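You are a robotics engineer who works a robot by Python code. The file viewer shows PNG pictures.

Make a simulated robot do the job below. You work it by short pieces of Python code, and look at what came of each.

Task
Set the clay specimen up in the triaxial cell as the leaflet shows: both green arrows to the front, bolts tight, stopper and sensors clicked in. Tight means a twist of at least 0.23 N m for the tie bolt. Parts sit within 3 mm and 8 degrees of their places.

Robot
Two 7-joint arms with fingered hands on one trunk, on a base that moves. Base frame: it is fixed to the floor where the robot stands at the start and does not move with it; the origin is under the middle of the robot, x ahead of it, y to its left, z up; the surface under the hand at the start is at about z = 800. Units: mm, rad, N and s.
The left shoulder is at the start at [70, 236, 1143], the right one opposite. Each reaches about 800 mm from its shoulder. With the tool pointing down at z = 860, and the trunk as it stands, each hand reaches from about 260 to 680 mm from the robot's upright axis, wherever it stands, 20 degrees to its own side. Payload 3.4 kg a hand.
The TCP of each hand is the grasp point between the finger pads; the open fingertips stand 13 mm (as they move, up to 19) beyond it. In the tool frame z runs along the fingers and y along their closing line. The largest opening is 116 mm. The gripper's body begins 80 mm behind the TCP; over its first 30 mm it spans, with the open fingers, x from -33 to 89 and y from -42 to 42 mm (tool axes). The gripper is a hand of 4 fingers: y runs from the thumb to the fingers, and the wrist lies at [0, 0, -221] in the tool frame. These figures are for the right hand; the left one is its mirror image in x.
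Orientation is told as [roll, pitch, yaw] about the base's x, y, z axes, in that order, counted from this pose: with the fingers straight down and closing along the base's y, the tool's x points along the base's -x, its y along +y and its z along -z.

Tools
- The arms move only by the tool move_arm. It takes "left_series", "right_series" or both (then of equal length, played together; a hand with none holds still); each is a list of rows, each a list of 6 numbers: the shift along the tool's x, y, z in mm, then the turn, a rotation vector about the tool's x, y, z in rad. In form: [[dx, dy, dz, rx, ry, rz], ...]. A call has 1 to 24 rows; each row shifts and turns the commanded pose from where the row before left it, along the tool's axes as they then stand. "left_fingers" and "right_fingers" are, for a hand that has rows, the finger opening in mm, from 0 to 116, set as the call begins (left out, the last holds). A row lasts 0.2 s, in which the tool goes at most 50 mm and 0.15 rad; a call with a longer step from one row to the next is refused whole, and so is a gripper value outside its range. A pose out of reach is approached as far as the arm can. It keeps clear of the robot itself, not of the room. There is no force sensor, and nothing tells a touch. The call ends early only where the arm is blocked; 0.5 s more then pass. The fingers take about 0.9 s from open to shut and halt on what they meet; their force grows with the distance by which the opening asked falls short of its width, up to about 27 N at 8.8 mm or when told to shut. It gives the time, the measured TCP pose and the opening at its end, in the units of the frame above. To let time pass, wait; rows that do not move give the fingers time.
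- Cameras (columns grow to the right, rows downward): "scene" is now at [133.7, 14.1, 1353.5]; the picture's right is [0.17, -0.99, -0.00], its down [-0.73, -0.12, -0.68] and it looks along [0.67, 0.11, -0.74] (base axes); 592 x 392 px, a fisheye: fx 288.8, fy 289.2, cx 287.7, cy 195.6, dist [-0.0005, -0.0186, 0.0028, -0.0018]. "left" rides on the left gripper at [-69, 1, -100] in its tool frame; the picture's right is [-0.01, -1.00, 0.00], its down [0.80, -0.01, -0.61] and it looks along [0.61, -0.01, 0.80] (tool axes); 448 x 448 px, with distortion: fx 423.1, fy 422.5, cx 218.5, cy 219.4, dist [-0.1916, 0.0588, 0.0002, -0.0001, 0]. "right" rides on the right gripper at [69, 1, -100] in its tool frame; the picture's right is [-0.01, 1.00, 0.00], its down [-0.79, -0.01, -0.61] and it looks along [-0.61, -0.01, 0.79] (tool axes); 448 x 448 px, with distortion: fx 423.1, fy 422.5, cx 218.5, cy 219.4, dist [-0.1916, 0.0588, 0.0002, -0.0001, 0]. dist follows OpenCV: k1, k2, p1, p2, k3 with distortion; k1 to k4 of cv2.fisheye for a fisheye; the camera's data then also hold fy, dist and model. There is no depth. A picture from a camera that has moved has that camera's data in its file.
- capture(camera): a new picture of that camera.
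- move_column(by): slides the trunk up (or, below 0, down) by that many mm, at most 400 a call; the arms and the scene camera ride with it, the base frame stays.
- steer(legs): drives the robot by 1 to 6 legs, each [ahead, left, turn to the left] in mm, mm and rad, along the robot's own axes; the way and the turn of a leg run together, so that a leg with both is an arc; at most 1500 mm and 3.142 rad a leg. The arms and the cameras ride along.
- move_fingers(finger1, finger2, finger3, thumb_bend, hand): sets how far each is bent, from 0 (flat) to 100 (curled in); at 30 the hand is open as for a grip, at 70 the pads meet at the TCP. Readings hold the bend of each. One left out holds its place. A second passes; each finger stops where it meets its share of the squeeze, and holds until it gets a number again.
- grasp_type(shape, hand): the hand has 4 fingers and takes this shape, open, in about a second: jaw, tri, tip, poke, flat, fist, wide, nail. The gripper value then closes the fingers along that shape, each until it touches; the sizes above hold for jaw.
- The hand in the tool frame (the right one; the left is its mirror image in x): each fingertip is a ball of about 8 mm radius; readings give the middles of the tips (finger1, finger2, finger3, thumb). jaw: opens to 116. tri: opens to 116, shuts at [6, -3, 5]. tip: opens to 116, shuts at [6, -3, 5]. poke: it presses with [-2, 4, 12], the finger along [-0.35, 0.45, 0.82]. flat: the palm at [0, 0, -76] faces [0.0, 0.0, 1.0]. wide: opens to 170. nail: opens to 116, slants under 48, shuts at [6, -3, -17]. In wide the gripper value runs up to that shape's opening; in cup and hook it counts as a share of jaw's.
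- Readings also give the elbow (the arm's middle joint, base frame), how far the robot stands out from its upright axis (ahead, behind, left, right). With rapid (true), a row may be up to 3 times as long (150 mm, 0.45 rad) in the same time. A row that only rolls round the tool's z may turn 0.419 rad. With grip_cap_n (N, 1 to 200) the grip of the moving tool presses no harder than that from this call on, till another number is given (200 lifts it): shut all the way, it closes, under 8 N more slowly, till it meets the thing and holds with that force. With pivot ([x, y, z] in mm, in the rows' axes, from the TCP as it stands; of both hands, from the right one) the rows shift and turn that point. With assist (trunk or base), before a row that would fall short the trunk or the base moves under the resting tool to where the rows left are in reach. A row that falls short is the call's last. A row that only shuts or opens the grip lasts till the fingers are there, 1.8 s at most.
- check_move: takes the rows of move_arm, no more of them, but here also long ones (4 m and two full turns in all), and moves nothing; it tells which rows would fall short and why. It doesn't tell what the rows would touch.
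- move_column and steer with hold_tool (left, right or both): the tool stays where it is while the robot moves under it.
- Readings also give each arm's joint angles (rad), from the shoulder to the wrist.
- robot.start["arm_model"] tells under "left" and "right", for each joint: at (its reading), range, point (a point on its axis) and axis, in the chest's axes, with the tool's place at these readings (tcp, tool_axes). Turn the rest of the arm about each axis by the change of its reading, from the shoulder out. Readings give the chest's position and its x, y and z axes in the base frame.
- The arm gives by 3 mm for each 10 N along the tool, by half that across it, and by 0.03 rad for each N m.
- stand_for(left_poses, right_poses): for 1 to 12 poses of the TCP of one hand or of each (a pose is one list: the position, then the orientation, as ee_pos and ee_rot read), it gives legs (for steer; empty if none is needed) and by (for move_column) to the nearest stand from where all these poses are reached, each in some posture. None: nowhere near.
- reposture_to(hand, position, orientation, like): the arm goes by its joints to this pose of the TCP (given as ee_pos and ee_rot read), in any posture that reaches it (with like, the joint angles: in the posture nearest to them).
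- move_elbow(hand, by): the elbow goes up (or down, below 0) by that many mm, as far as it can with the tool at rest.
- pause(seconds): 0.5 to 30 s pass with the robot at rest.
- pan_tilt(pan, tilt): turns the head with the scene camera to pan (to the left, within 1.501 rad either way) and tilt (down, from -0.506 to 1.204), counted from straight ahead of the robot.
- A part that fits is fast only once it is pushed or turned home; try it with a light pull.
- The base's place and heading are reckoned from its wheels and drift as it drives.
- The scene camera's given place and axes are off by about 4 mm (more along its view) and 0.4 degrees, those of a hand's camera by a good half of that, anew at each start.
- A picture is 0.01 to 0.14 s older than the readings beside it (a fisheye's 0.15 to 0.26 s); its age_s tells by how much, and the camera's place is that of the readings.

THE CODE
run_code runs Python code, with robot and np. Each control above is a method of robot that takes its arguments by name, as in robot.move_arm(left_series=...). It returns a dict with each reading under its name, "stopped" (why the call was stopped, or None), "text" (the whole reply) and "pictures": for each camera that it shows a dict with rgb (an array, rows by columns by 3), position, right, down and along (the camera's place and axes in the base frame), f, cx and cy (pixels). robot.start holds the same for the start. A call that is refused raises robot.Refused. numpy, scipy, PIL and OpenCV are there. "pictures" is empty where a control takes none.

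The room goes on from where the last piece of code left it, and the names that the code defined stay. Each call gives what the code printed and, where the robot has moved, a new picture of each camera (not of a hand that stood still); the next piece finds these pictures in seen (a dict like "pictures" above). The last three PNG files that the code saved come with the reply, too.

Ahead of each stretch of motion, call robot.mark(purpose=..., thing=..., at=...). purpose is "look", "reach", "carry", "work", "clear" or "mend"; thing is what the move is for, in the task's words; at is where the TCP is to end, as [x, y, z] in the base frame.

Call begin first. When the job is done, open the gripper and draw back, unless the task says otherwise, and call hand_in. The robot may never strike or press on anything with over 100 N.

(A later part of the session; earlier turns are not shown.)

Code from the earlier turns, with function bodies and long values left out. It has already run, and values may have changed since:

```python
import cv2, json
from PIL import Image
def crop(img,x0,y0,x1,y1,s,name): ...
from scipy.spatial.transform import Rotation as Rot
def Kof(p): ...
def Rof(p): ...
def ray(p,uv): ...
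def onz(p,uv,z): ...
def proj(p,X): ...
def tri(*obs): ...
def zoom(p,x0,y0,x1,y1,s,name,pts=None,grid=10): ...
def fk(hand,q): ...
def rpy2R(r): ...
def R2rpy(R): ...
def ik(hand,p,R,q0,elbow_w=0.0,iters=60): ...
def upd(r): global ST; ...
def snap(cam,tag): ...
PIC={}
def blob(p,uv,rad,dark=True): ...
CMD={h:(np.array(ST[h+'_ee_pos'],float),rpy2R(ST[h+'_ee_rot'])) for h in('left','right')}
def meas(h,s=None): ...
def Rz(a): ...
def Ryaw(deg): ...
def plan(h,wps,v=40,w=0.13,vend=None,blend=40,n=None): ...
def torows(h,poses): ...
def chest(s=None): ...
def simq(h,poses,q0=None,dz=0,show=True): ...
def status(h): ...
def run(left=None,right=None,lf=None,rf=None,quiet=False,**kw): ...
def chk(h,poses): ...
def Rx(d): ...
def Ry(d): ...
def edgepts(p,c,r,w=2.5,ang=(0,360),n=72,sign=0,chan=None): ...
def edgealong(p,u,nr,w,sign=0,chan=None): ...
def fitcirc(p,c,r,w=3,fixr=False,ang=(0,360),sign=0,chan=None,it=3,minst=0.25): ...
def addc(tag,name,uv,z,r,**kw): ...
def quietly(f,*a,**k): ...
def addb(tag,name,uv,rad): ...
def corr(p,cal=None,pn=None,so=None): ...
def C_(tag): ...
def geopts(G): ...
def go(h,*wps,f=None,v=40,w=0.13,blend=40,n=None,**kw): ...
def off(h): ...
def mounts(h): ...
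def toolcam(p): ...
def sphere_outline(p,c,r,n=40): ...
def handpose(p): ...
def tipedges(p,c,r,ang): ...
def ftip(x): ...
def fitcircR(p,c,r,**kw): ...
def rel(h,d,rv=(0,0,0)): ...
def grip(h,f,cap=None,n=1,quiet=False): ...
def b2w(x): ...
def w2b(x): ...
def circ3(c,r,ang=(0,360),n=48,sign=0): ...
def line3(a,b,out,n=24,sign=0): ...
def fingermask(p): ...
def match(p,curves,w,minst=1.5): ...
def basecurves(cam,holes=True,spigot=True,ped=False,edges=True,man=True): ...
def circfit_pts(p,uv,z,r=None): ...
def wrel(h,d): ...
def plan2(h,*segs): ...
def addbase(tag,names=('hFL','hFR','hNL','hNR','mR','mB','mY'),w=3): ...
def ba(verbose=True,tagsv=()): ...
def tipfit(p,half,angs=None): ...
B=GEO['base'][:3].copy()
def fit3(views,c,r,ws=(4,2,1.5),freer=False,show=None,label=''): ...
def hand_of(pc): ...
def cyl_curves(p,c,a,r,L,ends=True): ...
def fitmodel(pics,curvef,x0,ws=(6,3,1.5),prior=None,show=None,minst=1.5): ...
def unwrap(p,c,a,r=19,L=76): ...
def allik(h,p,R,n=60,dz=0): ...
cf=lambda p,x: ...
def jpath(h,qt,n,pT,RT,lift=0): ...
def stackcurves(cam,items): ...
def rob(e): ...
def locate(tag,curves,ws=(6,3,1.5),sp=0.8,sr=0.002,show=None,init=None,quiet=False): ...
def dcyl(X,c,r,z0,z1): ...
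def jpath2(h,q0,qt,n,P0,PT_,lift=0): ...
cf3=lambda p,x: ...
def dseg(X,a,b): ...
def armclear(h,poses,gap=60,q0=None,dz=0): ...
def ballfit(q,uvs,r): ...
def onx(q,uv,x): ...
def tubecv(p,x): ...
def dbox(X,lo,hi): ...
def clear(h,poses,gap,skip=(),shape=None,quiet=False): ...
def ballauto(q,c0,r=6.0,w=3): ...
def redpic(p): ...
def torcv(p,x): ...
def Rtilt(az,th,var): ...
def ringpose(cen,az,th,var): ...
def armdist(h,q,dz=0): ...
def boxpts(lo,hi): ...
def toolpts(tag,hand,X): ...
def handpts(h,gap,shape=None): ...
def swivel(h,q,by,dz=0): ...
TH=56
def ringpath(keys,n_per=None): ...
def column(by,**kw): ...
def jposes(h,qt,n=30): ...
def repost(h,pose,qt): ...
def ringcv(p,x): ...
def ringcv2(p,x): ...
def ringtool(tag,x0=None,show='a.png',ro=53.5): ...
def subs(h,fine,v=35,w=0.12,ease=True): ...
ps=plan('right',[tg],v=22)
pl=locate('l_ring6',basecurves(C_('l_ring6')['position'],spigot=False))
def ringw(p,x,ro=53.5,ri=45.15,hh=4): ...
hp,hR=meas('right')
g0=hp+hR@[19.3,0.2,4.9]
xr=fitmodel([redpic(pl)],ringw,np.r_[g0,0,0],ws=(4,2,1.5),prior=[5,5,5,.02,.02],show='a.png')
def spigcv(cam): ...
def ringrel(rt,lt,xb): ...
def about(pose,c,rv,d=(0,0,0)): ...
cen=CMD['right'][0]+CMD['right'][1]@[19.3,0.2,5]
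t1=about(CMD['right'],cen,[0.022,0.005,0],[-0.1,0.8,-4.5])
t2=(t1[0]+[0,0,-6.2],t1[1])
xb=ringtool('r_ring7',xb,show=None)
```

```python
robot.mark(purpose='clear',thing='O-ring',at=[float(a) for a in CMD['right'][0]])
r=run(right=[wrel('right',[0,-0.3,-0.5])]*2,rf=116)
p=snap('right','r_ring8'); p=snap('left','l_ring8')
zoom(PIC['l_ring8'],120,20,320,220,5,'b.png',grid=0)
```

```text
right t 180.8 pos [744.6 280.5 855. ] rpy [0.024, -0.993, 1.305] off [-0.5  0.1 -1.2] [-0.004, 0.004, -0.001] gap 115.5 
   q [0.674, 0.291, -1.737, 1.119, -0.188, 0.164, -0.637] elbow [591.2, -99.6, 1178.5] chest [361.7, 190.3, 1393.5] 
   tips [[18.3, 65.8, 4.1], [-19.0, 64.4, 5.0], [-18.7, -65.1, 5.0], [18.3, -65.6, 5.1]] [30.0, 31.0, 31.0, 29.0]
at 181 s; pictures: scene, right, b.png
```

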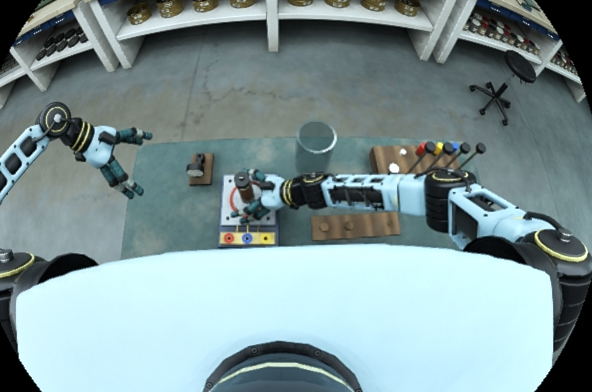

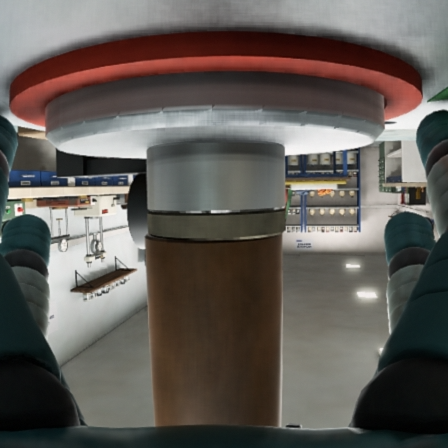

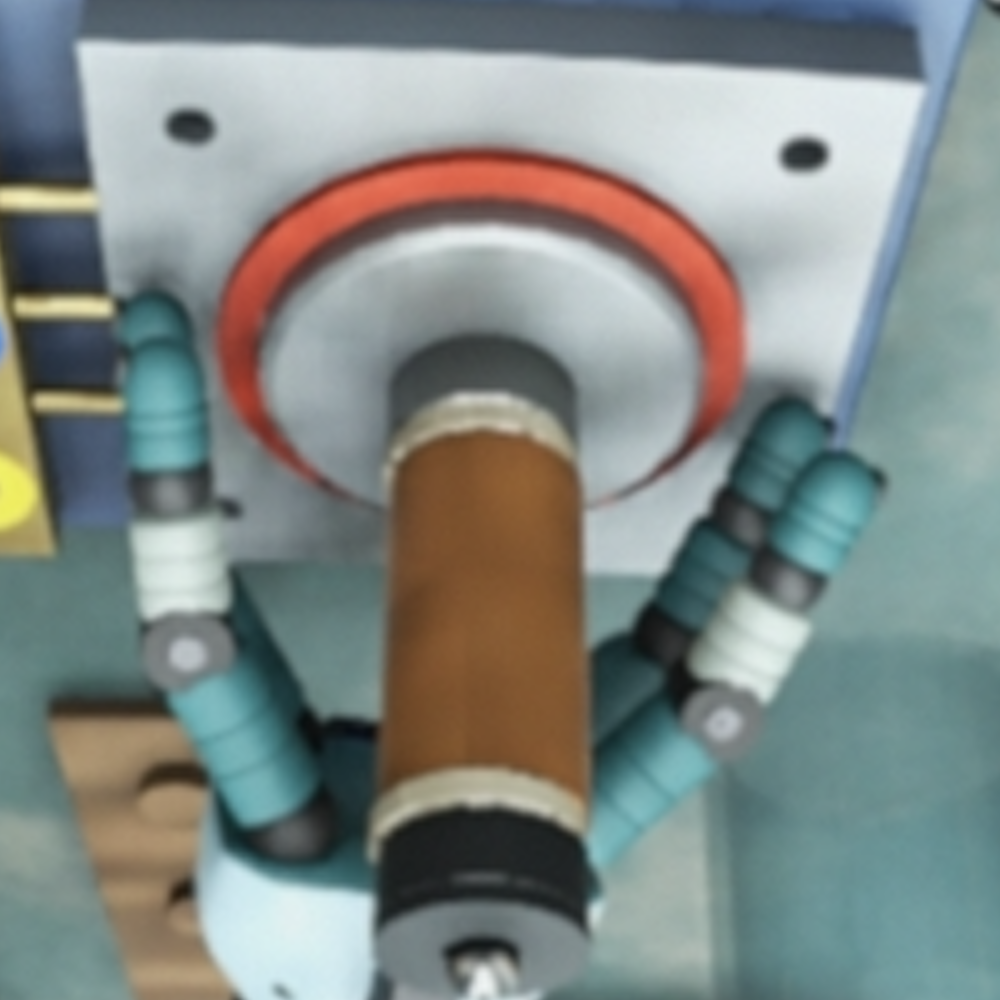

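```python
print([ (j['range']) for j in robot.start['arm_model']['right']['joints']] if 'joints' in robot.start['arm_model']['right'] else robot.start['arm_model']['right'])
TUBE=np.array([854,83.5,961.])
p0,R0=CMD['right']
for yaw in (76,60,40):
    wps=[(p0+[-3,-12,40],R0),(p0+[0,-45,150],Rtilt(166,50,'U')),(np.array([800,150,1060.]),Rtilt(90+yaw,22,'U')),(TUBE+[0,0,60],Ryaw(yaw))]
    ps=plan('right',wps,v=35,w=0.11,blend=30); print(yaw,len(ps))
    S=simq('right',ps,show=False)
    for i in range(0,len(ps),2): print(i,ps[i][0],S[i][0].round(2).tolist(),round(S[i][1],2),S[i][2].round())
    clear('right',ps,116); armclear('right',ps,116)
    up=[(TUBE+[0,0,-22],Ryaw(yaw)),(TUBE+[0,0,80],Ryaw(yaw)),(TUBE+[0,0,175],Ryaw(yaw)),(np.r_[800,180,1136],Ryaw(yaw)),(np.r_[B[:2],1136],Ryaw(yaw)),(np.r_[B[:2],1050],Ryaw(yaw)),(np.r_[B[:2],969],Ryaw(yaw))]
    S2=simq('right',up,q0=S[-1][0],show=False)
    for a,s in zip(up,S2): print('    ',a[0],s[0].round(2).tolist(),round(s[1],2),s[2].round())
```

```text
{'at': [2.09108, 0.2611, -1.57184, 0.79395, -1.2884, 2.01062, 2.167], 'range': [[-1.15192, 2.96706], [-0.40143, 2.56563], [-2.56563, 2.56563], [0.03491, 2.51327], [-2.86234, 2.86234], [-2.00713, 2.00713], [-3.00197, 3.00197]], 'point': [[66.3, -169.7, 0.2], [66.3, -236.6, 0.2], [134.9, -257.8, 39.8], [301.5, -279.6, 136.0], [386.6, -255.0, 185.0], [540.6, -150.2, 273.8], [540.9, -150.1, 218.8]], 'axis': [[0.0, -1.0, -0.0005], [0.4999, 0.0004, -0.8661], [0.8367, -0.2584, 0.4829], [-0.4997, 0.0006, 0.8662], [0.7463, 0.5078, 0.4302], [-0.5615, 0.8275, -0.0028], [0.0056, 0.0004, -1.0]], 'slides': [False, False, False, False, False, False, False], 'tcp': [541.9, -150.1, 52.4], 'tool_axes': [[-1.0, 0.0, -0.0056], [0.0, 1.0, 0.0004], [0.0056, 0.0004, -1.0]]}
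76 14
0 [743.8 275.  874. ] [0.72, 0.35, -1.77, 1.23, -0.18, 0.12, -0.61] 0.0 [ 598. -115. 1191.]
2 [743.3 255.5 939. ] [1.02, 0.49, -1.99, 1.6, -0.1, -0.06, -0.47] 0.0 [ 635. -154. 1251.]
4 [ 747.8  232.9 1002.2] [1.39, 0.53, -2.21, 1.86, 0.08, -0.16, -0.38] 0.0 [ 666. -167. 1334.]
6 [ 769.5  197.5 1030.1] [1.83, 0.33, -2.52, 1.91, 0.37, -0.09, -0.28] 0.0 [ 687. -121. 1441.]
8 [ 793.5  160.2 1052.8] [1.93, 0.36, -2.46, 1.87, 1.84, -0.33, -1.71] 0.0 [ 679. -128. 1467.]
10 [ 821.8  123.2 1044.3] [1.9, 0.33, -2.42, 1.7, 1.96, -0.6, -1.85] 0.0 [ 684. -119. 1459.]
12 [ 848.8   90.  1024.8] [1.83, 0.24, -2.43, 1.49, 2.01, -0.8, -1.94] 0.0 [ 693.  -94. 1441.]
clearance {'stack': (29, 0), 'tube': (48, 13), 'table': (46, 0), 'plate': (19, 0), 'blue': (35, 0), 'man': (33, 0)}
right leaflet clearance (64, 'forearm', 0) max ik err 0.0 end q [1.81, 0.22, -2.44, 1.44, 2.02, -0.84, -1.96] elbow [ 695.  -89. 1437.]
     [854.   83.5 939. ] [1.58, 0.14, -2.47, 1.23, 1.99, -0.75, -2.0] 0.0 [ 700.  -68. 1375.]
     [ 854.    83.5 1041. ] [1.86, 0.23, -2.43, 1.48, 2.04, -0.86, -1.96] 0.0 [ 691.  -93. 1450.]
     [ 854.    83.5 1136. ] [2.06, 0.31, -2.35, 1.57, 2.13, -1.02, -1.99] 0.0 [ 670. -112. 1502.]
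     [ 800  180 1136] [2.08, 0.09, -2.27, 1.63, 2.15, -0.98, -1.73] 0.0 [ 674.  -51. 1512.]
     [ 743.6  274.  1136. ] [2.08, -0.17, -2.16, 1.55, 2.2, -0.99, -1.53] 0.0 [ 666.   21. 1509.]
     [ 743.6  274.  1050. ] [1.91, -0.27, -2.3, 1.47, 2.12, -0.85, -1.51] 0.0 [ 677.   45. 1461.]
     [743.6 274.  969. ] [1.69, -0.36, -2.44, 1.3, 2.06, -0.76, -1.52] 0.0 [ 678.   65. 1402.]
60 15
0 [743.8 275.2 873.6] [0.72, 0.35, -1.77, 1.23, -0.18, 0.12, -0.61] 0.0 [ 598. -115. 1190.]
2 [743.2 256.1 937. ] [1.01, 0.49, -1.98, 1.59, -0.1, -0.06, -0.47] 0.0 [ 634. -153. 1249.]
4 [746.8 235.  999.4] [1.37, 0.53, -2.2, 1.85, 0.07, -0.16, -0.39] 0.0 [ 665. -167. 1329.]
6 [ 764.8  204.7 1025.5] [1.73, 0.41, -2.42, 1.95, 0.35, -0.22, -0.28] 0.0 [ 684. -140. 1413.]
8 [ 785.2  173.1 1045.5] [1.97, 0.28, -2.54, 1.96, 1.01, -0.2, -0.63] 0.0 [ 682. -108. 1476.]
10 [ 808.1  140.2 1053.5] [2.03, 0.24, -2.54, 1.86, 1.77, -0.36, -1.27] 0.0 [ 678.  -98. 1493.]
12 [ 837.2  104.2 1033.2] [1.89, 0.25, -2.47, 1.61, 1.98, -0.67, -1.58] 0.0 [ 689.  -98. 1459.]
14 [ 854.    83.5 1021. ] [1.82, 0.2, -2.45, 1.44, 2.04, -0.82, -1.69] 0.0 [ 695.  -86. 1439.]
clearance {'stack': (29, 0), 'tube': (48, 14), 'table': (46, 0), 'plate': (19, 0), 'blue': (35, 0), 'man': (33, 0)}
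right leaflet clearance (63, 'forearm', 0) max ik err 0.0 end q [1.82, 0.2, -2.45, 1.44, 2.04, -0.82, -1.69] elbow [ 695.  -86. 1439.]
     [854.   83.5 939. ] [1.59, 0.13, -2.49, 1.23, 2.01, -0.74, -1.73] 0.0 [ 700.  -66. 1377.]
     [ 854.    83.5 1041. ] [1.87, 0.22, -2.44, 1.48, 2.06, -0.85, -1.69] 0.0 [ 691.  -90. 1453.]
     [ 854.    83.5 1136. ] [2.07, 0.3, -2.37, 1.57, 2.15, -1.01, -1.72] 0.0 [ 670. -109. 1505.]
     [ 800  180 1136] [2.09, 0.08, -2.28, 1.63, 2.17, -0.97, -1.46] 0.0 [ 673.  -48. 1515.]
     [ 743.6  274.  1136. ] [2.09, -0.18, -2.18, 1.55, 2.22, -0.98, -1.27] 0.0 [ 664.   24. 1512.]
     [ 743.6  274.  1050. ] [1.92, -0.28, -2.32, 1.47, 2.14, -0.84, -1.24] 0.0 [ 675.   47. 1463.]
     [743.6 274.  969. ] [1.7, -0.37, -2.46, 1.3, 2.08, -0.74, -1.25] 0.0 [ 676.   67. 1404.]
40 17
0 [743.8 275.1 873.8] [0.72, 0.35, -1.77, 1.23, -0.18, 0.12, -0.61] 0.0 [ 598. -115. 1190.]
2 [743.2 255.9 937.9] [1.01, 0.49, -1.98, 1.59, -0.1, -0.06, -0.47] 0.0 [ 635. -154. 1250.]
4 [ 746.7  234.8 1000.9] [1.38, 0.53, -2.21, 1.85, 0.07, -0.17, -0.38] 0.0 [ 666. -166. 1331.]
6 [ 759.9  212.4 1020.7] [1.6, 0.48, -2.32, 1.97, 0.29, -0.31, -0.29] 0.0 [ 678. -156. 1382.]
8 [ 774.5  189.7 1035. ] [1.79, 0.39, -2.41, 2.01, 0.55, -0.39, -0.22] 0.0 [ 684. -136. 1430.]
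10 [ 789.1  167.  1049.3] [1.97, 0.26, -2.5, 2.01, 0.87, -0.4, -0.19] 0.0 [ 682. -103. 1479.]
12 [ 807.8  140.6 1053.8] [2.06, 0.18, -2.55, 1.92, 1.42, -0.41, -0.53] 0.0 [ 677.  -82. 1501.]
14 [ 837.   104.4 1033.3] [1.92, 0.21, -2.49, 1.64, 1.93, -0.64, -1.15] 0.0 [ 688.  -89. 1466.]
16 [ 854.    83.5 1021. ] [1.82, 0.21, -2.45, 1.44, 2.04, -0.82, -1.34] 0.0 [ 695.  -86. 1439.]
clearance {'stack': (29, 0), 'tube': (48, 16), 'table': (46, 0), 'plate': (19, 0), 'blue': (35, 0), 'man': (33, 0)}
right leaflet clearance (63, 'forearm', 0) max ik err 0.0 end q [1.82, 0.21, -2.45, 1.44, 2.04, -0.82, -1.34] elbow [ 695.  -86. 1439.]
     [854.   83.5 939. ] [1.59, 0.13, -2.49, 1.23, 2.01, -0.74, -1.38] 0.0 [ 700.  -66. 1377.]
     [ 854.    83.5 1041. ] [1.87, 0.22, -2.44, 1.48, 2.06, -0.85, -1.34] 0.0 [ 691.  -91. 1453.]
     [ 854.    83.5 1136. ] [2.07, 0.3, -2.37, 1.57, 2.14, -1.01, -1.37] 0.0 [ 670. -110. 1505.]
     [ 800  180 1136] [2.09, 0.08, -2.28, 1.63, 2.17, -0.97, -1.11] 0.0 [ 673.  -48. 1515.]
     [ 743.6  274.  1136. ] [2.09, -0.18, -2.17, 1.55, 2.22, -0.98, -0.92] 0.0 [ 665.   23. 1512.]
     [ 743.6  274.  1050. ] [1.92, -0.28, -2.32, 1.47, 2.14, -0.84, -0.89] 0.0 [ 675.   47. 1463.]
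     [743.6 274.  969. ] [1.7, -0.37, -2.46, 1.3, 2.08, -0.75, -0.9] 0.0 [ 676.   67. 1404.]
at 181 s; pictures: none, as the robot has not moved
```

```python
yaw=25
wps=[(p0+[-3,-12,40],R0),(p0+[0,-50,155],Rtilt(158,50,'U')),(np.array([800,145,1065.]),Rtilt(90+yaw+8,24,'U')),(TUBE+[0,0,70],Ryaw(yaw))]
ps=plan('right',wps,v=38,w=0.12,blend=30); print(len(ps))
S=simq('right',ps,show=False); Q_=np.array([s[0] for s in S]); print('max dq',np.abs(np.diff(Q_,axis=0)).max(0).round(2).tolist(), Q_[:,5].round(2).tolist())
c_=clear('right',ps,116); armclear('right',ps,116); chk('right',ps)
```

```text
16
max dq [0.16, 0.1, 0.1, 0.22, 0.23, 0.14, 0.19] [0.12, 0.0, -0.14, -0.26, -0.37, -0.46, -0.54, -0.6, -0.66, -0.72, -0.78, -0.79, -0.81, -0.88, -0.97, -1.01]
clearance {'stack': (29, 0), 'table': (48, 0), 'plate': (21, 0), 'blue': (37, 0), 'man': (34, 0)}
right leaflet clearance (64, 'forearm', 0) max ik err 0.0 end q [1.69, 0.35, -2.2, 1.46, 1.78, -1.01, -1.0] elbow [ 691. -121. 1409.]
check: every row is in reach
right fingertips at the last pose, as now bent (base frame): [[809.0, 135.0, 1026.0], [844.0, 150.0, 1025.0], [899.0, 33.0, 1026.0], [865.0, 16.0, 1026.0]]
at 181 s; pictures: scene
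```

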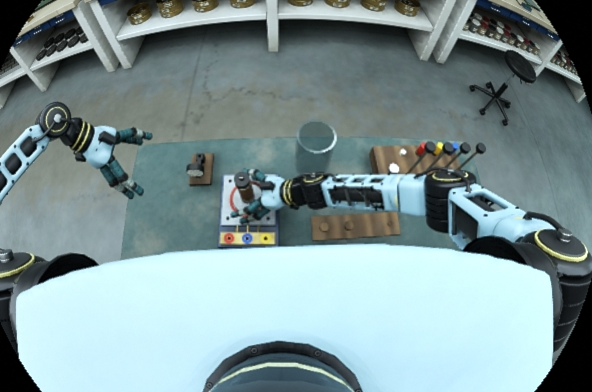

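```python
robot.mark(purpose='reach',thing='clear cylinder',at=[854,83.5,939])
r=run(right=ps)
p=snap('right','r_tube0'); pl=snap('left','l_tube0'); snap('scene','s_tube0')
pc=C_('r_tube0'); cv=[circ3(TUBE,51.5),circ3(TUBE,45.5),circ3(TUBE-[0,0,160],51.5),circ3(TUBE-[0,0,160],45.5)]
zoom(p,0,0,448,448,2.4,'a.png',pts=np.vstack([proj(pc,c[0]) for c in cv]),grid=0)
pc=C_('l_tube0'); zoom(pl,230,120,380,320,5,'b.png',pts=np.vstack([proj(pc,c[0]) for c in cv]),grid=0)
```

```text
right t 184.7 pos [ 855.3   83.3 1029.7] rpy [-0.001, 0.001, 0.434] off [ 1.3 -0.2 -1.3] [-0.001, 0.0, -0.002] gap 115.6 
   q [1.644, 0.386, -2.122, 1.471, 1.705, -1.058, -0.981] elbow [689.2, -132.8, 1398.0] chest [361.6, 189.6, 1394.4] 
   tips [[18.3, 65.8, 4.1], [-19.3, 66.2, 5.0], [-19.8, -65.9, 5.3], [18.3, -65.6, 5.1]] [30.0, 30.0, 30.0, 29.0]
at 185 s; pictures: scene, right, a.png, b.png
```

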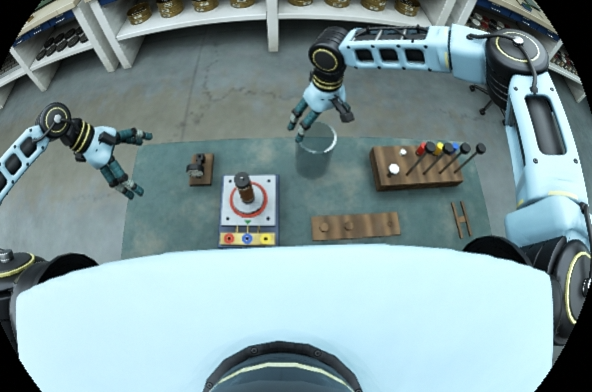

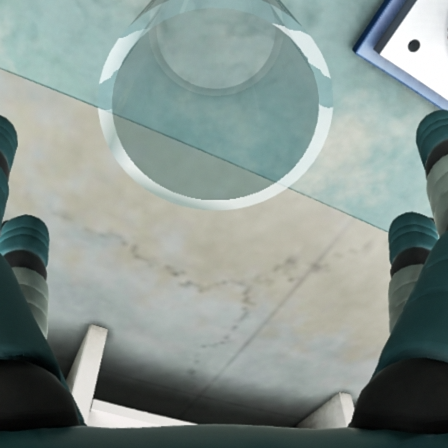

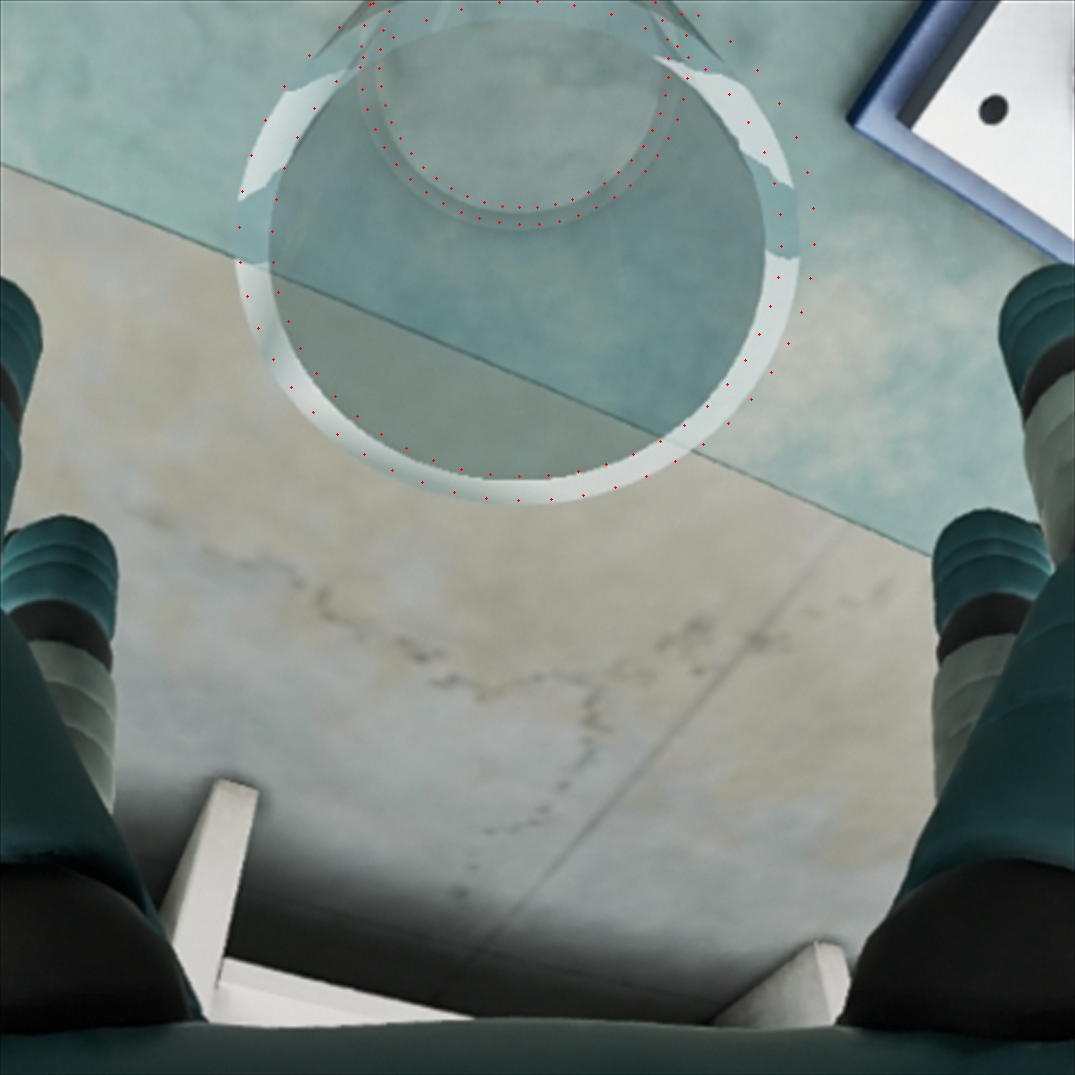

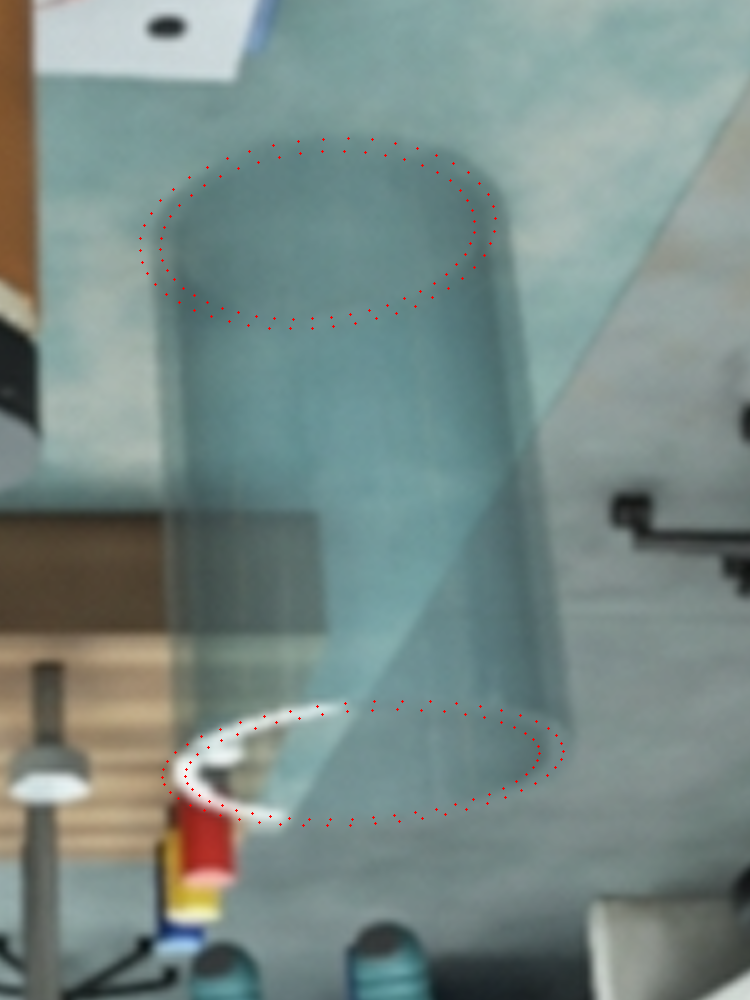

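```python
def tubecv(p,x):
    c=x[:3]; ro,ri=x[3:5]; v=p['position']-c; az=np.degrees(np.arctan2(v[1],v[0])); b=np.r_[c[:2],800.6]
    if p['cam']=='right': return [circ3(c,ro,(az+60,az+300),n=50),circ3(c,ri,(az+60,az+300),n=50),circ3(b,ro,(az+100,az+260),n=30,sign=-1),circ3(b,ri,(az+100,az+260),n=30,sign=-1)]
    return cyl_curves(p,(c+b)/2,[0,0,1],ro,130,ends=False)+[circ3(c,ro,(az+25,az+150),n=20,sign=-1),circ3(c,ri,(az+25,az+150),n=20,sign=1)]
pr=C_('r_tube0'); pl=locate('l_tube0',basecurves(C_('l_tube0')['position'],spigot=False))
xt=fitmodel([pr],tubecv,np.r_[856.5,82.5,960.5,51,45],ws=(5,3,1.5),prior=[5,5,5,2,2],show='a.png',minst=0.8)
xt2=fitmodel([pr,pl],tubecv,xt,ws=(3,1.5),prior=[5,5,5,2,2],show='b.png',minst=0.8)
hp,hR=hand_of(pr); print(hp,CMD['right'][0])
```

```text
l_tube0 located: pn [0.67, -0.77, -0.51] [ 1.  -0.9  0.8] inliers 187 / 188 rms 0.20
fit [856.932, 82.851, 959.679, 51.184, 44.984] med 0.09 [152]
fit [857.001, 82.879, 959.621, 51.165, 44.972] med 0.16 [152, 65]
[ 852.8   81.9 1029.7] [ 854.    83.5 1031. ]
at 185 s; pictures: a.png, b.png
```

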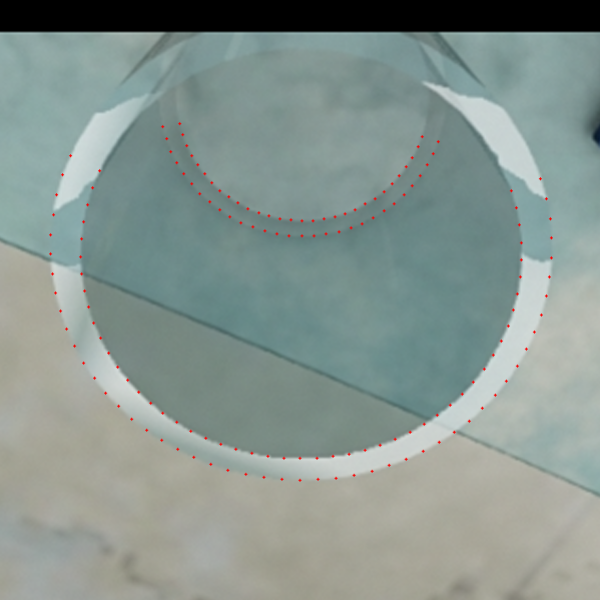

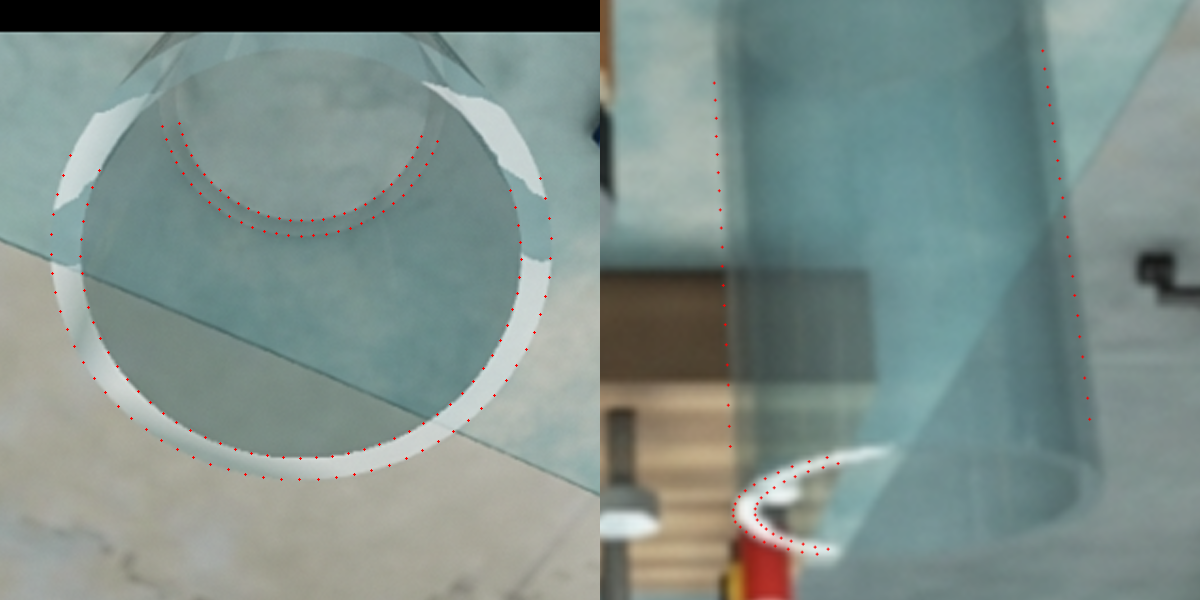

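```python
TUBE=np.array([857.0,82.9,959.7])
d=TUBE+[0,0,-20]-(hp+hR@[-0.5,-0.3,5]); print(d)
tg=wrel('right',d); robot.mark(purpose='reach',thing='clear cylinder',at=[float(a) for a in tg[0]])
go('right',wrel('right',[d[0],d[1],-40]),tg,v=22,blend=15)
p=snap('right','r_tube1')
def levelcam(tag,Rr):
    q=toolcam(PIC[tag]); w=dict(q); w.update(position=Rr@q['position'],right=Rr@q['right'],down=Rr@q['down'],along=Rr@q['along']); return w
def tubetool(tag,x0,show='a.png'):
    w=levelcam(tag,Ryaw(0))
    def cvs(p,x):
        Q=Rot.from_rotvec([x[3],x[4],0]).as_matrix(); az=180
        cv=[circ3(np.zeros(3),51.1,(az+50,az+310),n=50),circ3(np.zeros(3),45,(az+40,az+320),n=50),circ3(np.array([0,0,-159.5]),51.1,(az+100,az+260),n=30,sign=-1),circ3(np.array([0,0,-159.5]),45,(az+100,az+260),n=30,sign=-1)]
        return [(x[:3]+a@Q.T,b@Q.T,o@Q.T,s) for a,b,o,s in cv]
    x=fitmodel([w],cvs,x0,ws=(5,3,1.5),prior=[5,5,5,.05,.05],show=show,minst=0.8)
    Q=Rot.from_rotvec([x[3],x[4],0]).as_matrix(); print('top in tool',Ryaw(0).T@x[:3],'bottom in tool',Ryaw(0).T@(x[:3]+Q@[0,0,-159.5])); return x
xu=tubetool('r_tube1',np.r_[0.5,-0.3,15,0,0])
```

```text
[  3.6   1.  -85. ]
right t 186.4 pos [858.2  84.5 945.9] rpy [-0.001, 0.001, 0.434] off [ 0.6 -0.  -0.1] [-0.001, 0.0, -0.002] gap 115.6 
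   q [1.454, 0.283, -2.164, 1.251, 1.663, -0.941, -1.037] elbow [692.3, -103.3, 1344.9] chest [361.5, 188.8, 1391.7] 
   tips [[18.3, 65.8, 4.1], [-19.3, 66.2, 5.0], [-19.8, -65.9, 5.3], [18.3, -65.6, 5.1]] [30.0, 30.0, 30.0, 29.0] 
fit [0.193, 0.032, 14.243, 0.001, -0.002] med 0.11 [153]
top in tool [ -0.2   0.  -14.2] bottom in tool [ -0.5   0.2 145.3]
at 186 s; pictures: scene, right, a.png
```

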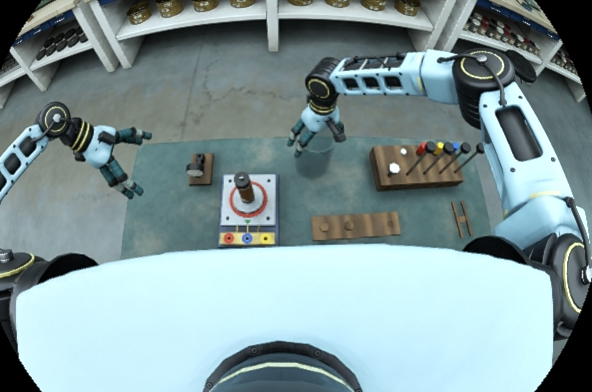

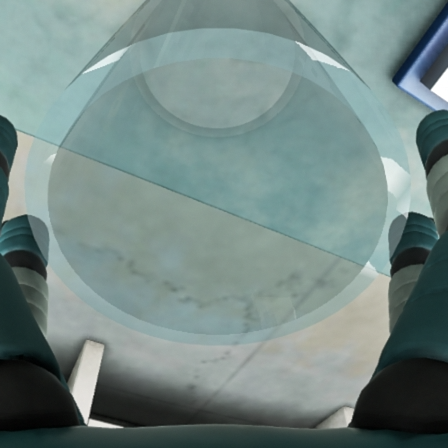

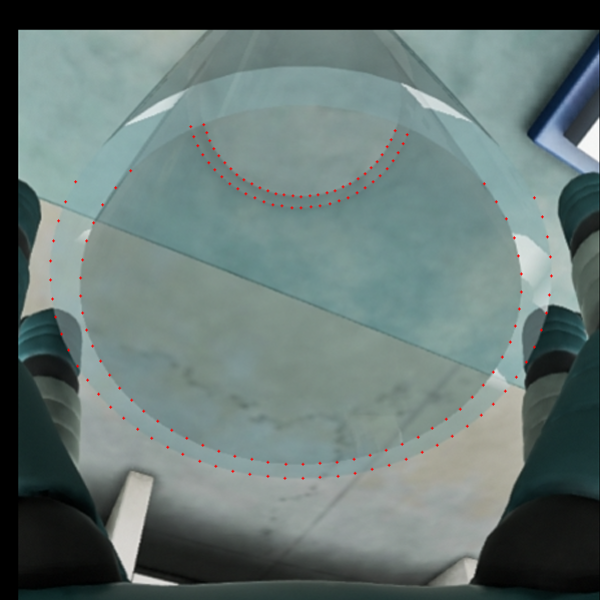

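```python
r=grip('right',80,cap=15,n=3)
robot.mark(purpose='carry',thing='clear cylinder',at=[float(B[0]),float(B[1]),976.])
r=run(right=[wrel('right',[0,0,z]) for z in (4,14,30)])
p=snap('right','r_tube2'); xu=tubetool('r_tube2',xu)
```

```text
right t 187.7 pos [860.1  83.5 945. ] rpy [-0.001, 0.0, 0.434] off [ 2.5 -1.  -1. ] [-0.001, -0.0, -0.002] gap 94.9 
   q [1.452, 0.281, -2.164, 1.25, 1.663, -0.939, -1.038] elbow [691.0, -104.1, 1344.5] chest [361.4, 189.0, 1391.7] 
   tips [[19.0, 53.3, 5.7], [-18.9, 54.1, 6.1], [-19.1, -53.2, 6.7], [19.0, -53.1, 5.4]] [39.0, 38.0, 39.0, 38.0] 
right t 188.9 pos [857.1  84.4 975.9] rpy [-0.001, 0.0, 0.434] off [-0.5 -0.1 -0.1] [-0.001, -0.0, -0.002] gap 94.9 
   q [1.518, 0.325, -2.142, 1.34, 1.662, -0.986, -1.009] elbow [695.0, -114.7, 1363.5] chest [362.0, 188.7, 1391.6] 
   tips [[19.0, 53.3, 5.7], [-18.9, 54.1, 6.1], [-19.1, -53.2, 6.7], [19.0, -53.1, 5.4]] [39.0, 39.0, 39.0, 38.0] 
fit [0.121, -0.213, 14.918, 0.001, -0.0] med 0.13 [149]
top in tool [ -0.1  -0.2 -14.9] bottom in tool [ -0.2  -0.1 144.6]
at 189 s; pictures: scene, right, a.png
```

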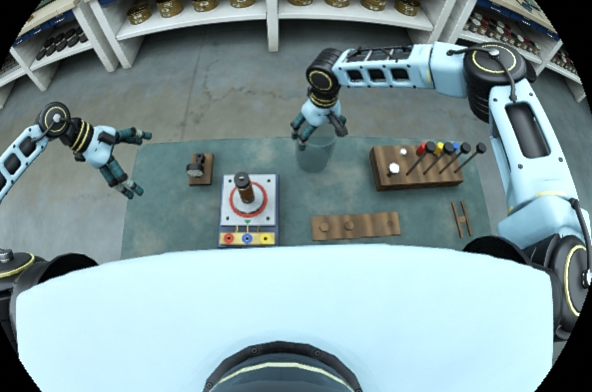

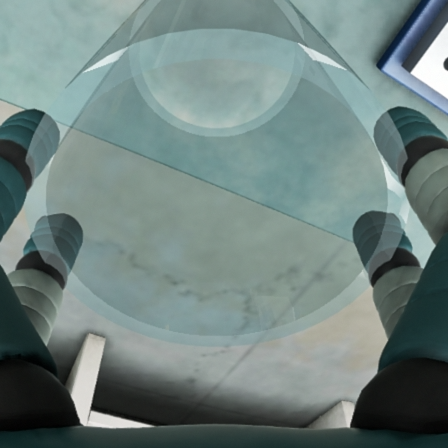

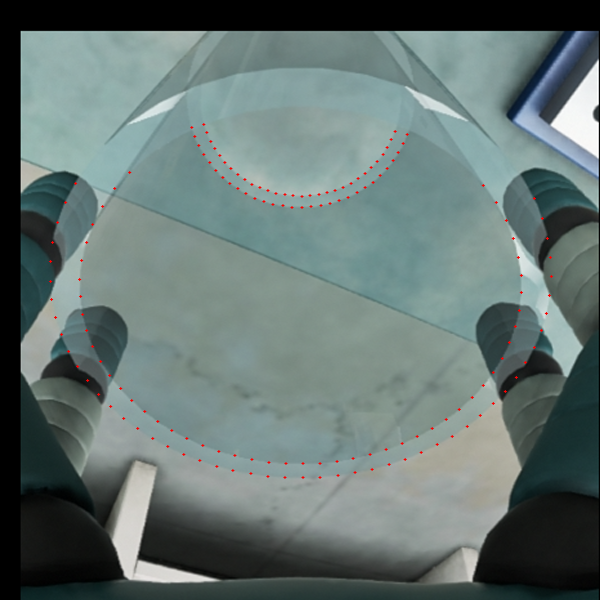

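```python
Rr=CMD['right'][1]
ps=plan('right',[(np.array([845,105,1125.]),Rr),(np.array([790,195,1152.]),Rr),(np.r_[B[:2],1145.],Rr)],v=36,blend=35)
print([(round(np.hypot(*(a[0][:2]-B[:2]))),round(a[0][2]-144.6)) for a in ps]); simq('right',ps); 
rows=torows('right',ps); t=robot.check_move(right_series=rows)['text']; print(t[:200])
if 'every row is in reach' in t:
    r=run(right=ps)
    p=snap('right','r_tube3'); xu=tubetool('r_tube3',xu); p=snap('left','l_tube3'); Image.fromarray(cv2.resize(p['rgb'],None,fx=2,fy=2,interpolation=cv2.INTER_CUBIC)).save('b.png')
```

```text
[(218, 851), (212, 886), (207, 921), (200, 955), (179, 983), (146, 994), (111, 1002), (76, 1005), (41, 1004), (12, 1001), (0, 1000)]
   0 [856.   87.2 995.3] [1.56, 0.33, -2.13, 1.37, 1.68, -1.02, -1.0] err 0.0 elbow [ 692. -117. 1373.]
   2 [ 850.1   96.8 1065.2] [1.7, 0.38, -2.08, 1.51, 1.74, -1.13, -0.95] err 0.0 elbow [ 689. -129. 1413.]
   4 [ 835.6  120.4 1127.2] [1.82, 0.38, -2.01, 1.6, 1.81, -1.23, -0.89] err 0.0 elbow [ 685. -127. 1445.]
   6 [ 800.2  178.4 1146.4] [1.85, 0.25, -1.96, 1.63, 1.84, -1.25, -0.73] err 0.0 elbow [ 690.  -92. 1457.]
   8 [ 764.1  239.  1148.1] [1.85, 0.08, -1.92, 1.6, 1.85, -1.25, -0.59] err 0.0 elbow [ 694.  -44. 1458.]
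   10 [ 743.6  274.  1145. ] [1.84, -0.04, -1.9, 1.55, 1.86, -1.25, -0.52] err 0.0 elbow [ 692.  -13. 1455.]
every row is in reach
right fingertips at the last pose, as now bent (base frame): [[704.0, 314.0, 1138.0], [738.0, 331.0, 1138.0], [783.0, 234.0, 1138.0], [749.0, 218.0, 1139.0]]
right t 191.6 pos [ 744.1  273.9 1143.2] rpy [-0.003, 0.001, 0.432] off [ 0.5 -0.1 -1.8] [-0.003, -0.0, -0.004] gap 94.9 
   q [1.852, -0.031, -1.909, 1.567, 1.868, -1.237, -0.508] elbow [691.6, -15.2, 1457.7] chest [362.3, 191.2, 1390.3] 
   tips [[19.0, 53.3, 5.7], [-18.9, 54.1, 6.1], [-19.1, -53.2, 6.7], [19.0, -53.1, 5.4]] [39.0, 39.0, 39.0, 38.0] 
fit [0.251, -0.216, 14.868, 0.001, -0.001] med 0.13 [141]
top in tool [ -0.3  -0.2 -14.9] bottom in tool [ -0.3  -0.  144.6]
at 192 s; pictures: scene, right, a.png, b.png
```

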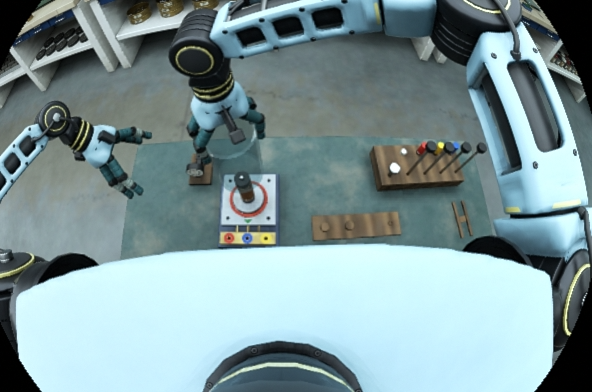

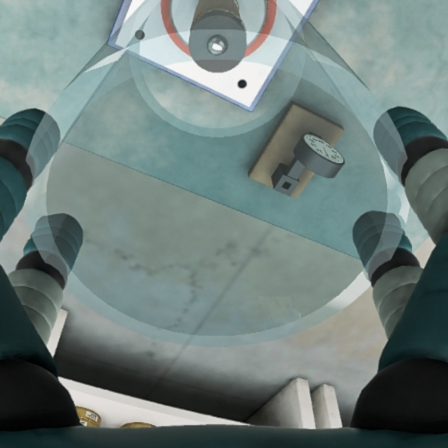

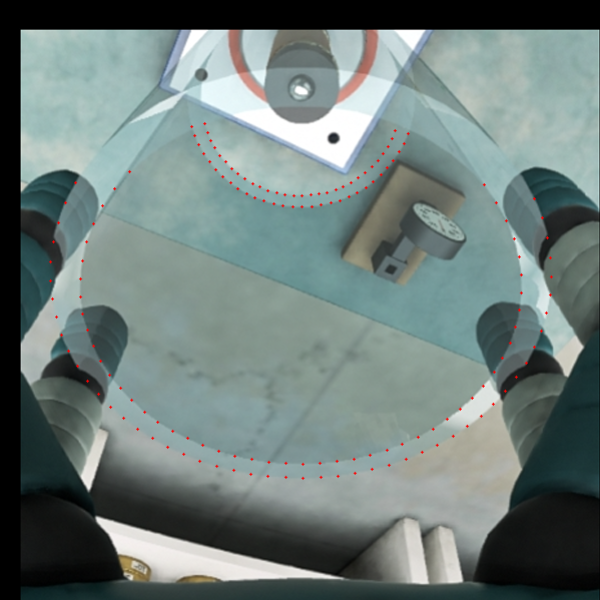

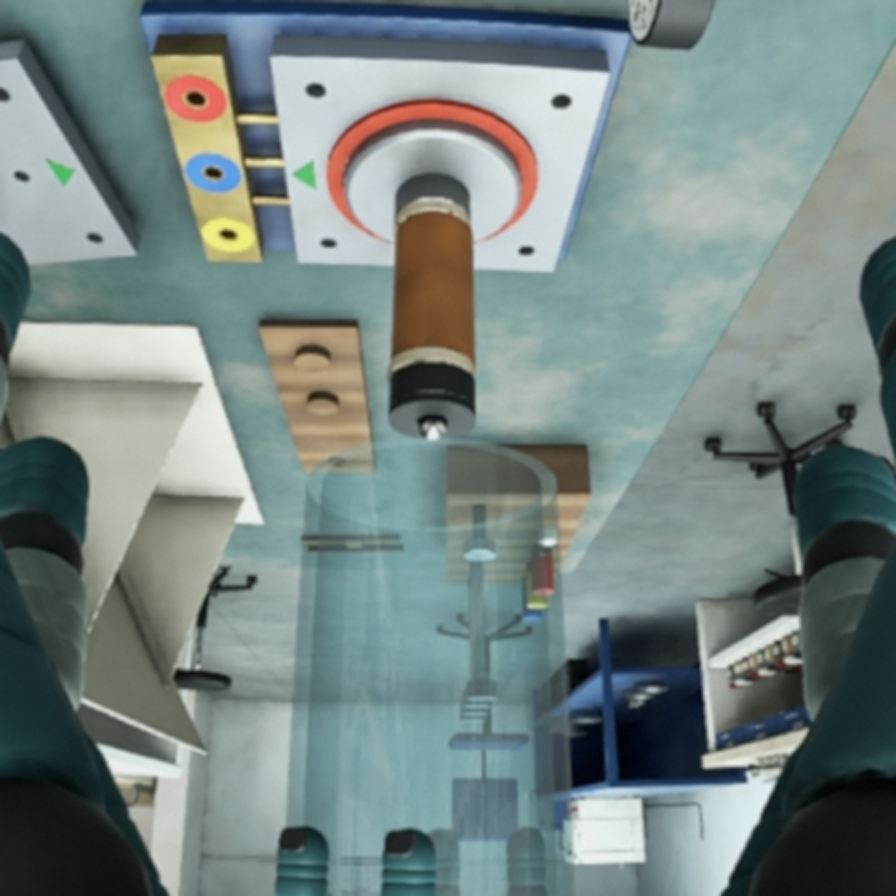

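```python
go('right',np.r_[B[:2],992.5],v=24)
p=snap('right','r_tube4'); xu=tubetool('r_tube4',xu,show=None); snap('left','l_tube4')
def holecv(which): return [circ3(b2w([sx*56,sy*56,0]),4.2,n=16,sign=1) for sx,sy in which]
def basecv2(cam):
    cv=basecurves(cam,spigot=False,man=False); return cv+[circ3(B+[0,0,4],53.5,n=60)]
pr=locate('r_tube4',basecv2(None if False else C_('r_tube4')['position']),show='a.png')
hp,hR=hand_of(pr); bt=hp+hR@(Ryaw(0).T@(xu[:3]+Rot.from_rotvec([xu[3],xu[4],0]).as_matrix()@[0,0,-159.5])); print('foot rel base',bt-B,'axis',hR[:,2].round(4).tolist())
pl=locate('l_tube4',basecurves(C_('l_tube4')['position'],spigot=False))
f=lambda p,x: cyl_curves(p,np.r_[x[:2],bt[2]+25],[0,0,1],51.1,40,ends=False)+[circ3(x[:3],51.1,(30,150),n=30)]
xx=fitmodel([pl],f,bt,ws=(3,1.5),prior=[3,3,.05],show='b.png',minst=0.8); print(xx-B)
```

```text
right t 193.8 pos [743.9 274.5 991.5] rpy [-0.001, 0.001, 0.432] off [ 0.3  0.5 -1. ] [-0.001, 0.0, -0.004] gap 94.6 
   q [1.559, -0.159, -2.147, 1.372, 1.682, -1.005, -0.508] elbow [696.5, 19.5, 1377.3] chest [361.5, 190.9, 1392.6] 
   tips [[19.0, 53.3, 5.7], [-18.9, 54.1, 6.1], [-19.1, -53.2, 6.7], [19.0, -53.1, 5.4]] [39.0, 39.0, 39.0, 38.0] 
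fit [0.277, -0.171, 14.82, 0.001, -0.002] med 0.13 [104]
top in tool [ -0.3  -0.2 -14.8] bottom in tool [ -0.6  -0.  144.7]
r_tube4 located: pn [1.06, 1.28, 0.56] [ 3.2 -1.7  0.3] inliers 74 / 102 rms 0.23
foot rel base [ 0.3 -0.3 20.7] axis [-0.0004, -0.0001, -1.0]
l_tube4 located: pn [0.6, -0.72, -0.42] [ 1.  -0.8  0.9] inliers 186 / 188 rms 0.19
fit [743.891, 276.498, 847.456] med 0.13 [65]
[ 0.3  2.5 20.7]
at 194 s; pictures: scene, right, a.png, b.png
```

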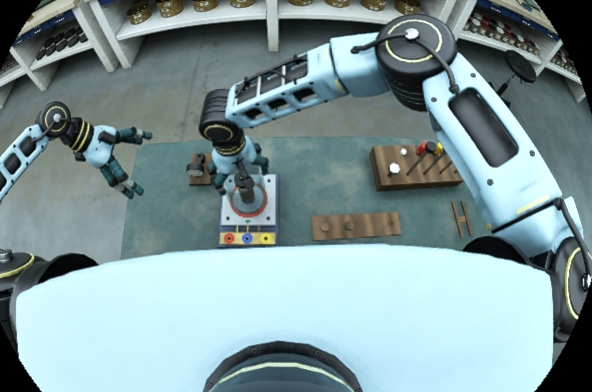

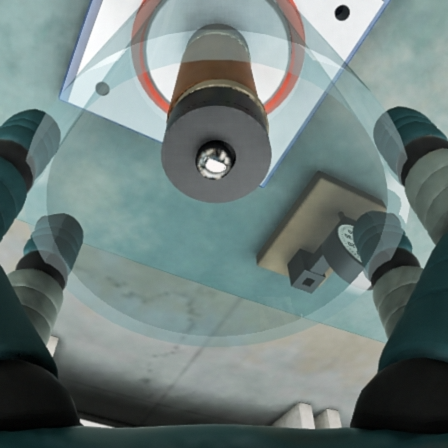

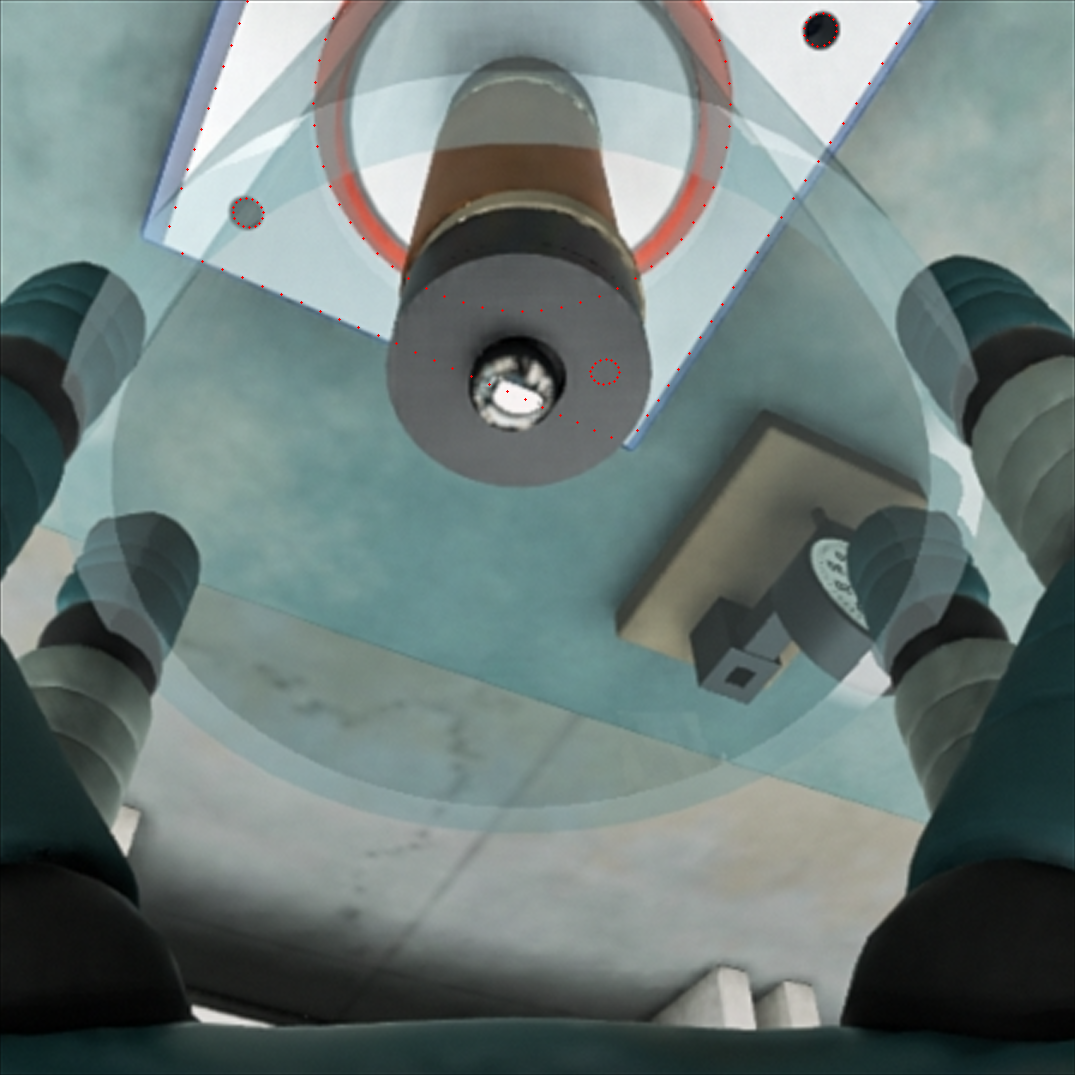

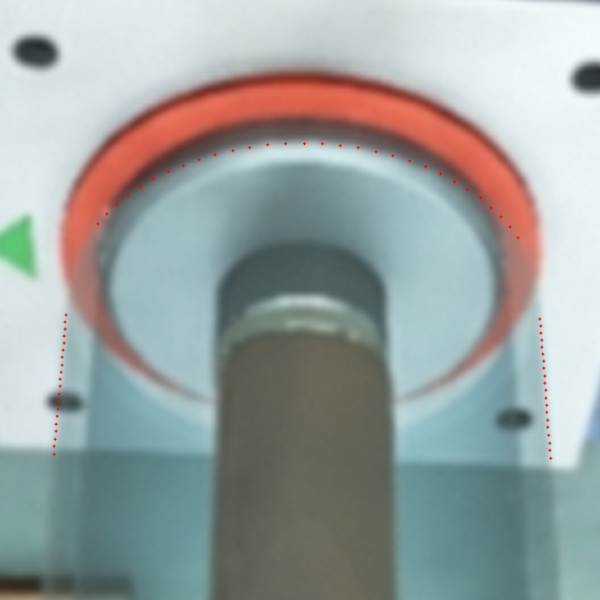

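```python
r=run(right=[wrel('right',[-0.3,0.1,z]) for z in (-3,-7,-11,-14.5,-17)])
p=snap('right','r_tube5'); xu=tubetool('r_tube5',xu,show=None); snap('left','l_tube5')
pr=locate('r_tube5',basecv2(C_('r_tube5')['position']))
hp,hR=hand_of(pr); bt=hp+hR@(Ryaw(0).T@(xu[:3]+Rot.from_rotvec([xu[3],xu[4],0]).as_matrix()@[0,0,-159.5])); print('foot rel base',bt-B)
zoom(PIC['l_tube5'],120,20,320,300,4,'b.png',grid=0)
```

```text
right t 195.5 pos [744.  273.5 977.9] rpy [-0.001, 0.0, 0.434] off [ 0.7 -0.6  2.4] [-0.001, -0.0, -0.002] gap 94.5 
   q [1.487, -0.148, -2.114, 1.337, 1.611, -1.033, -0.513] elbow [692.6, 12.8, 1353.6] chest [361.0, 190.0, 1389.7] 
   tips [[19.0, 53.3, 5.7], [-18.9, 54.1, 6.1], [-19.1, -53.2, 6.7], [19.0, -53.1, 5.4]] [39.0, 39.0, 39.0, 38.0] 
fit [0.371, -0.234, 15.198, 0.001, 0.003] med 0.16 [102]
top in tool [ -0.4  -0.2 -15.2] bottom in tool [  0.1  -0.  144.3]
r_tube5 located: pn [-0.16, 0.67, 0.71] [ 2.7  0.9 -1. ] inliers 73 / 104 rms 0.27
foot rel base [-0.  -0.3  6.4]
at 195 s; pictures: scene, right, b.png
```

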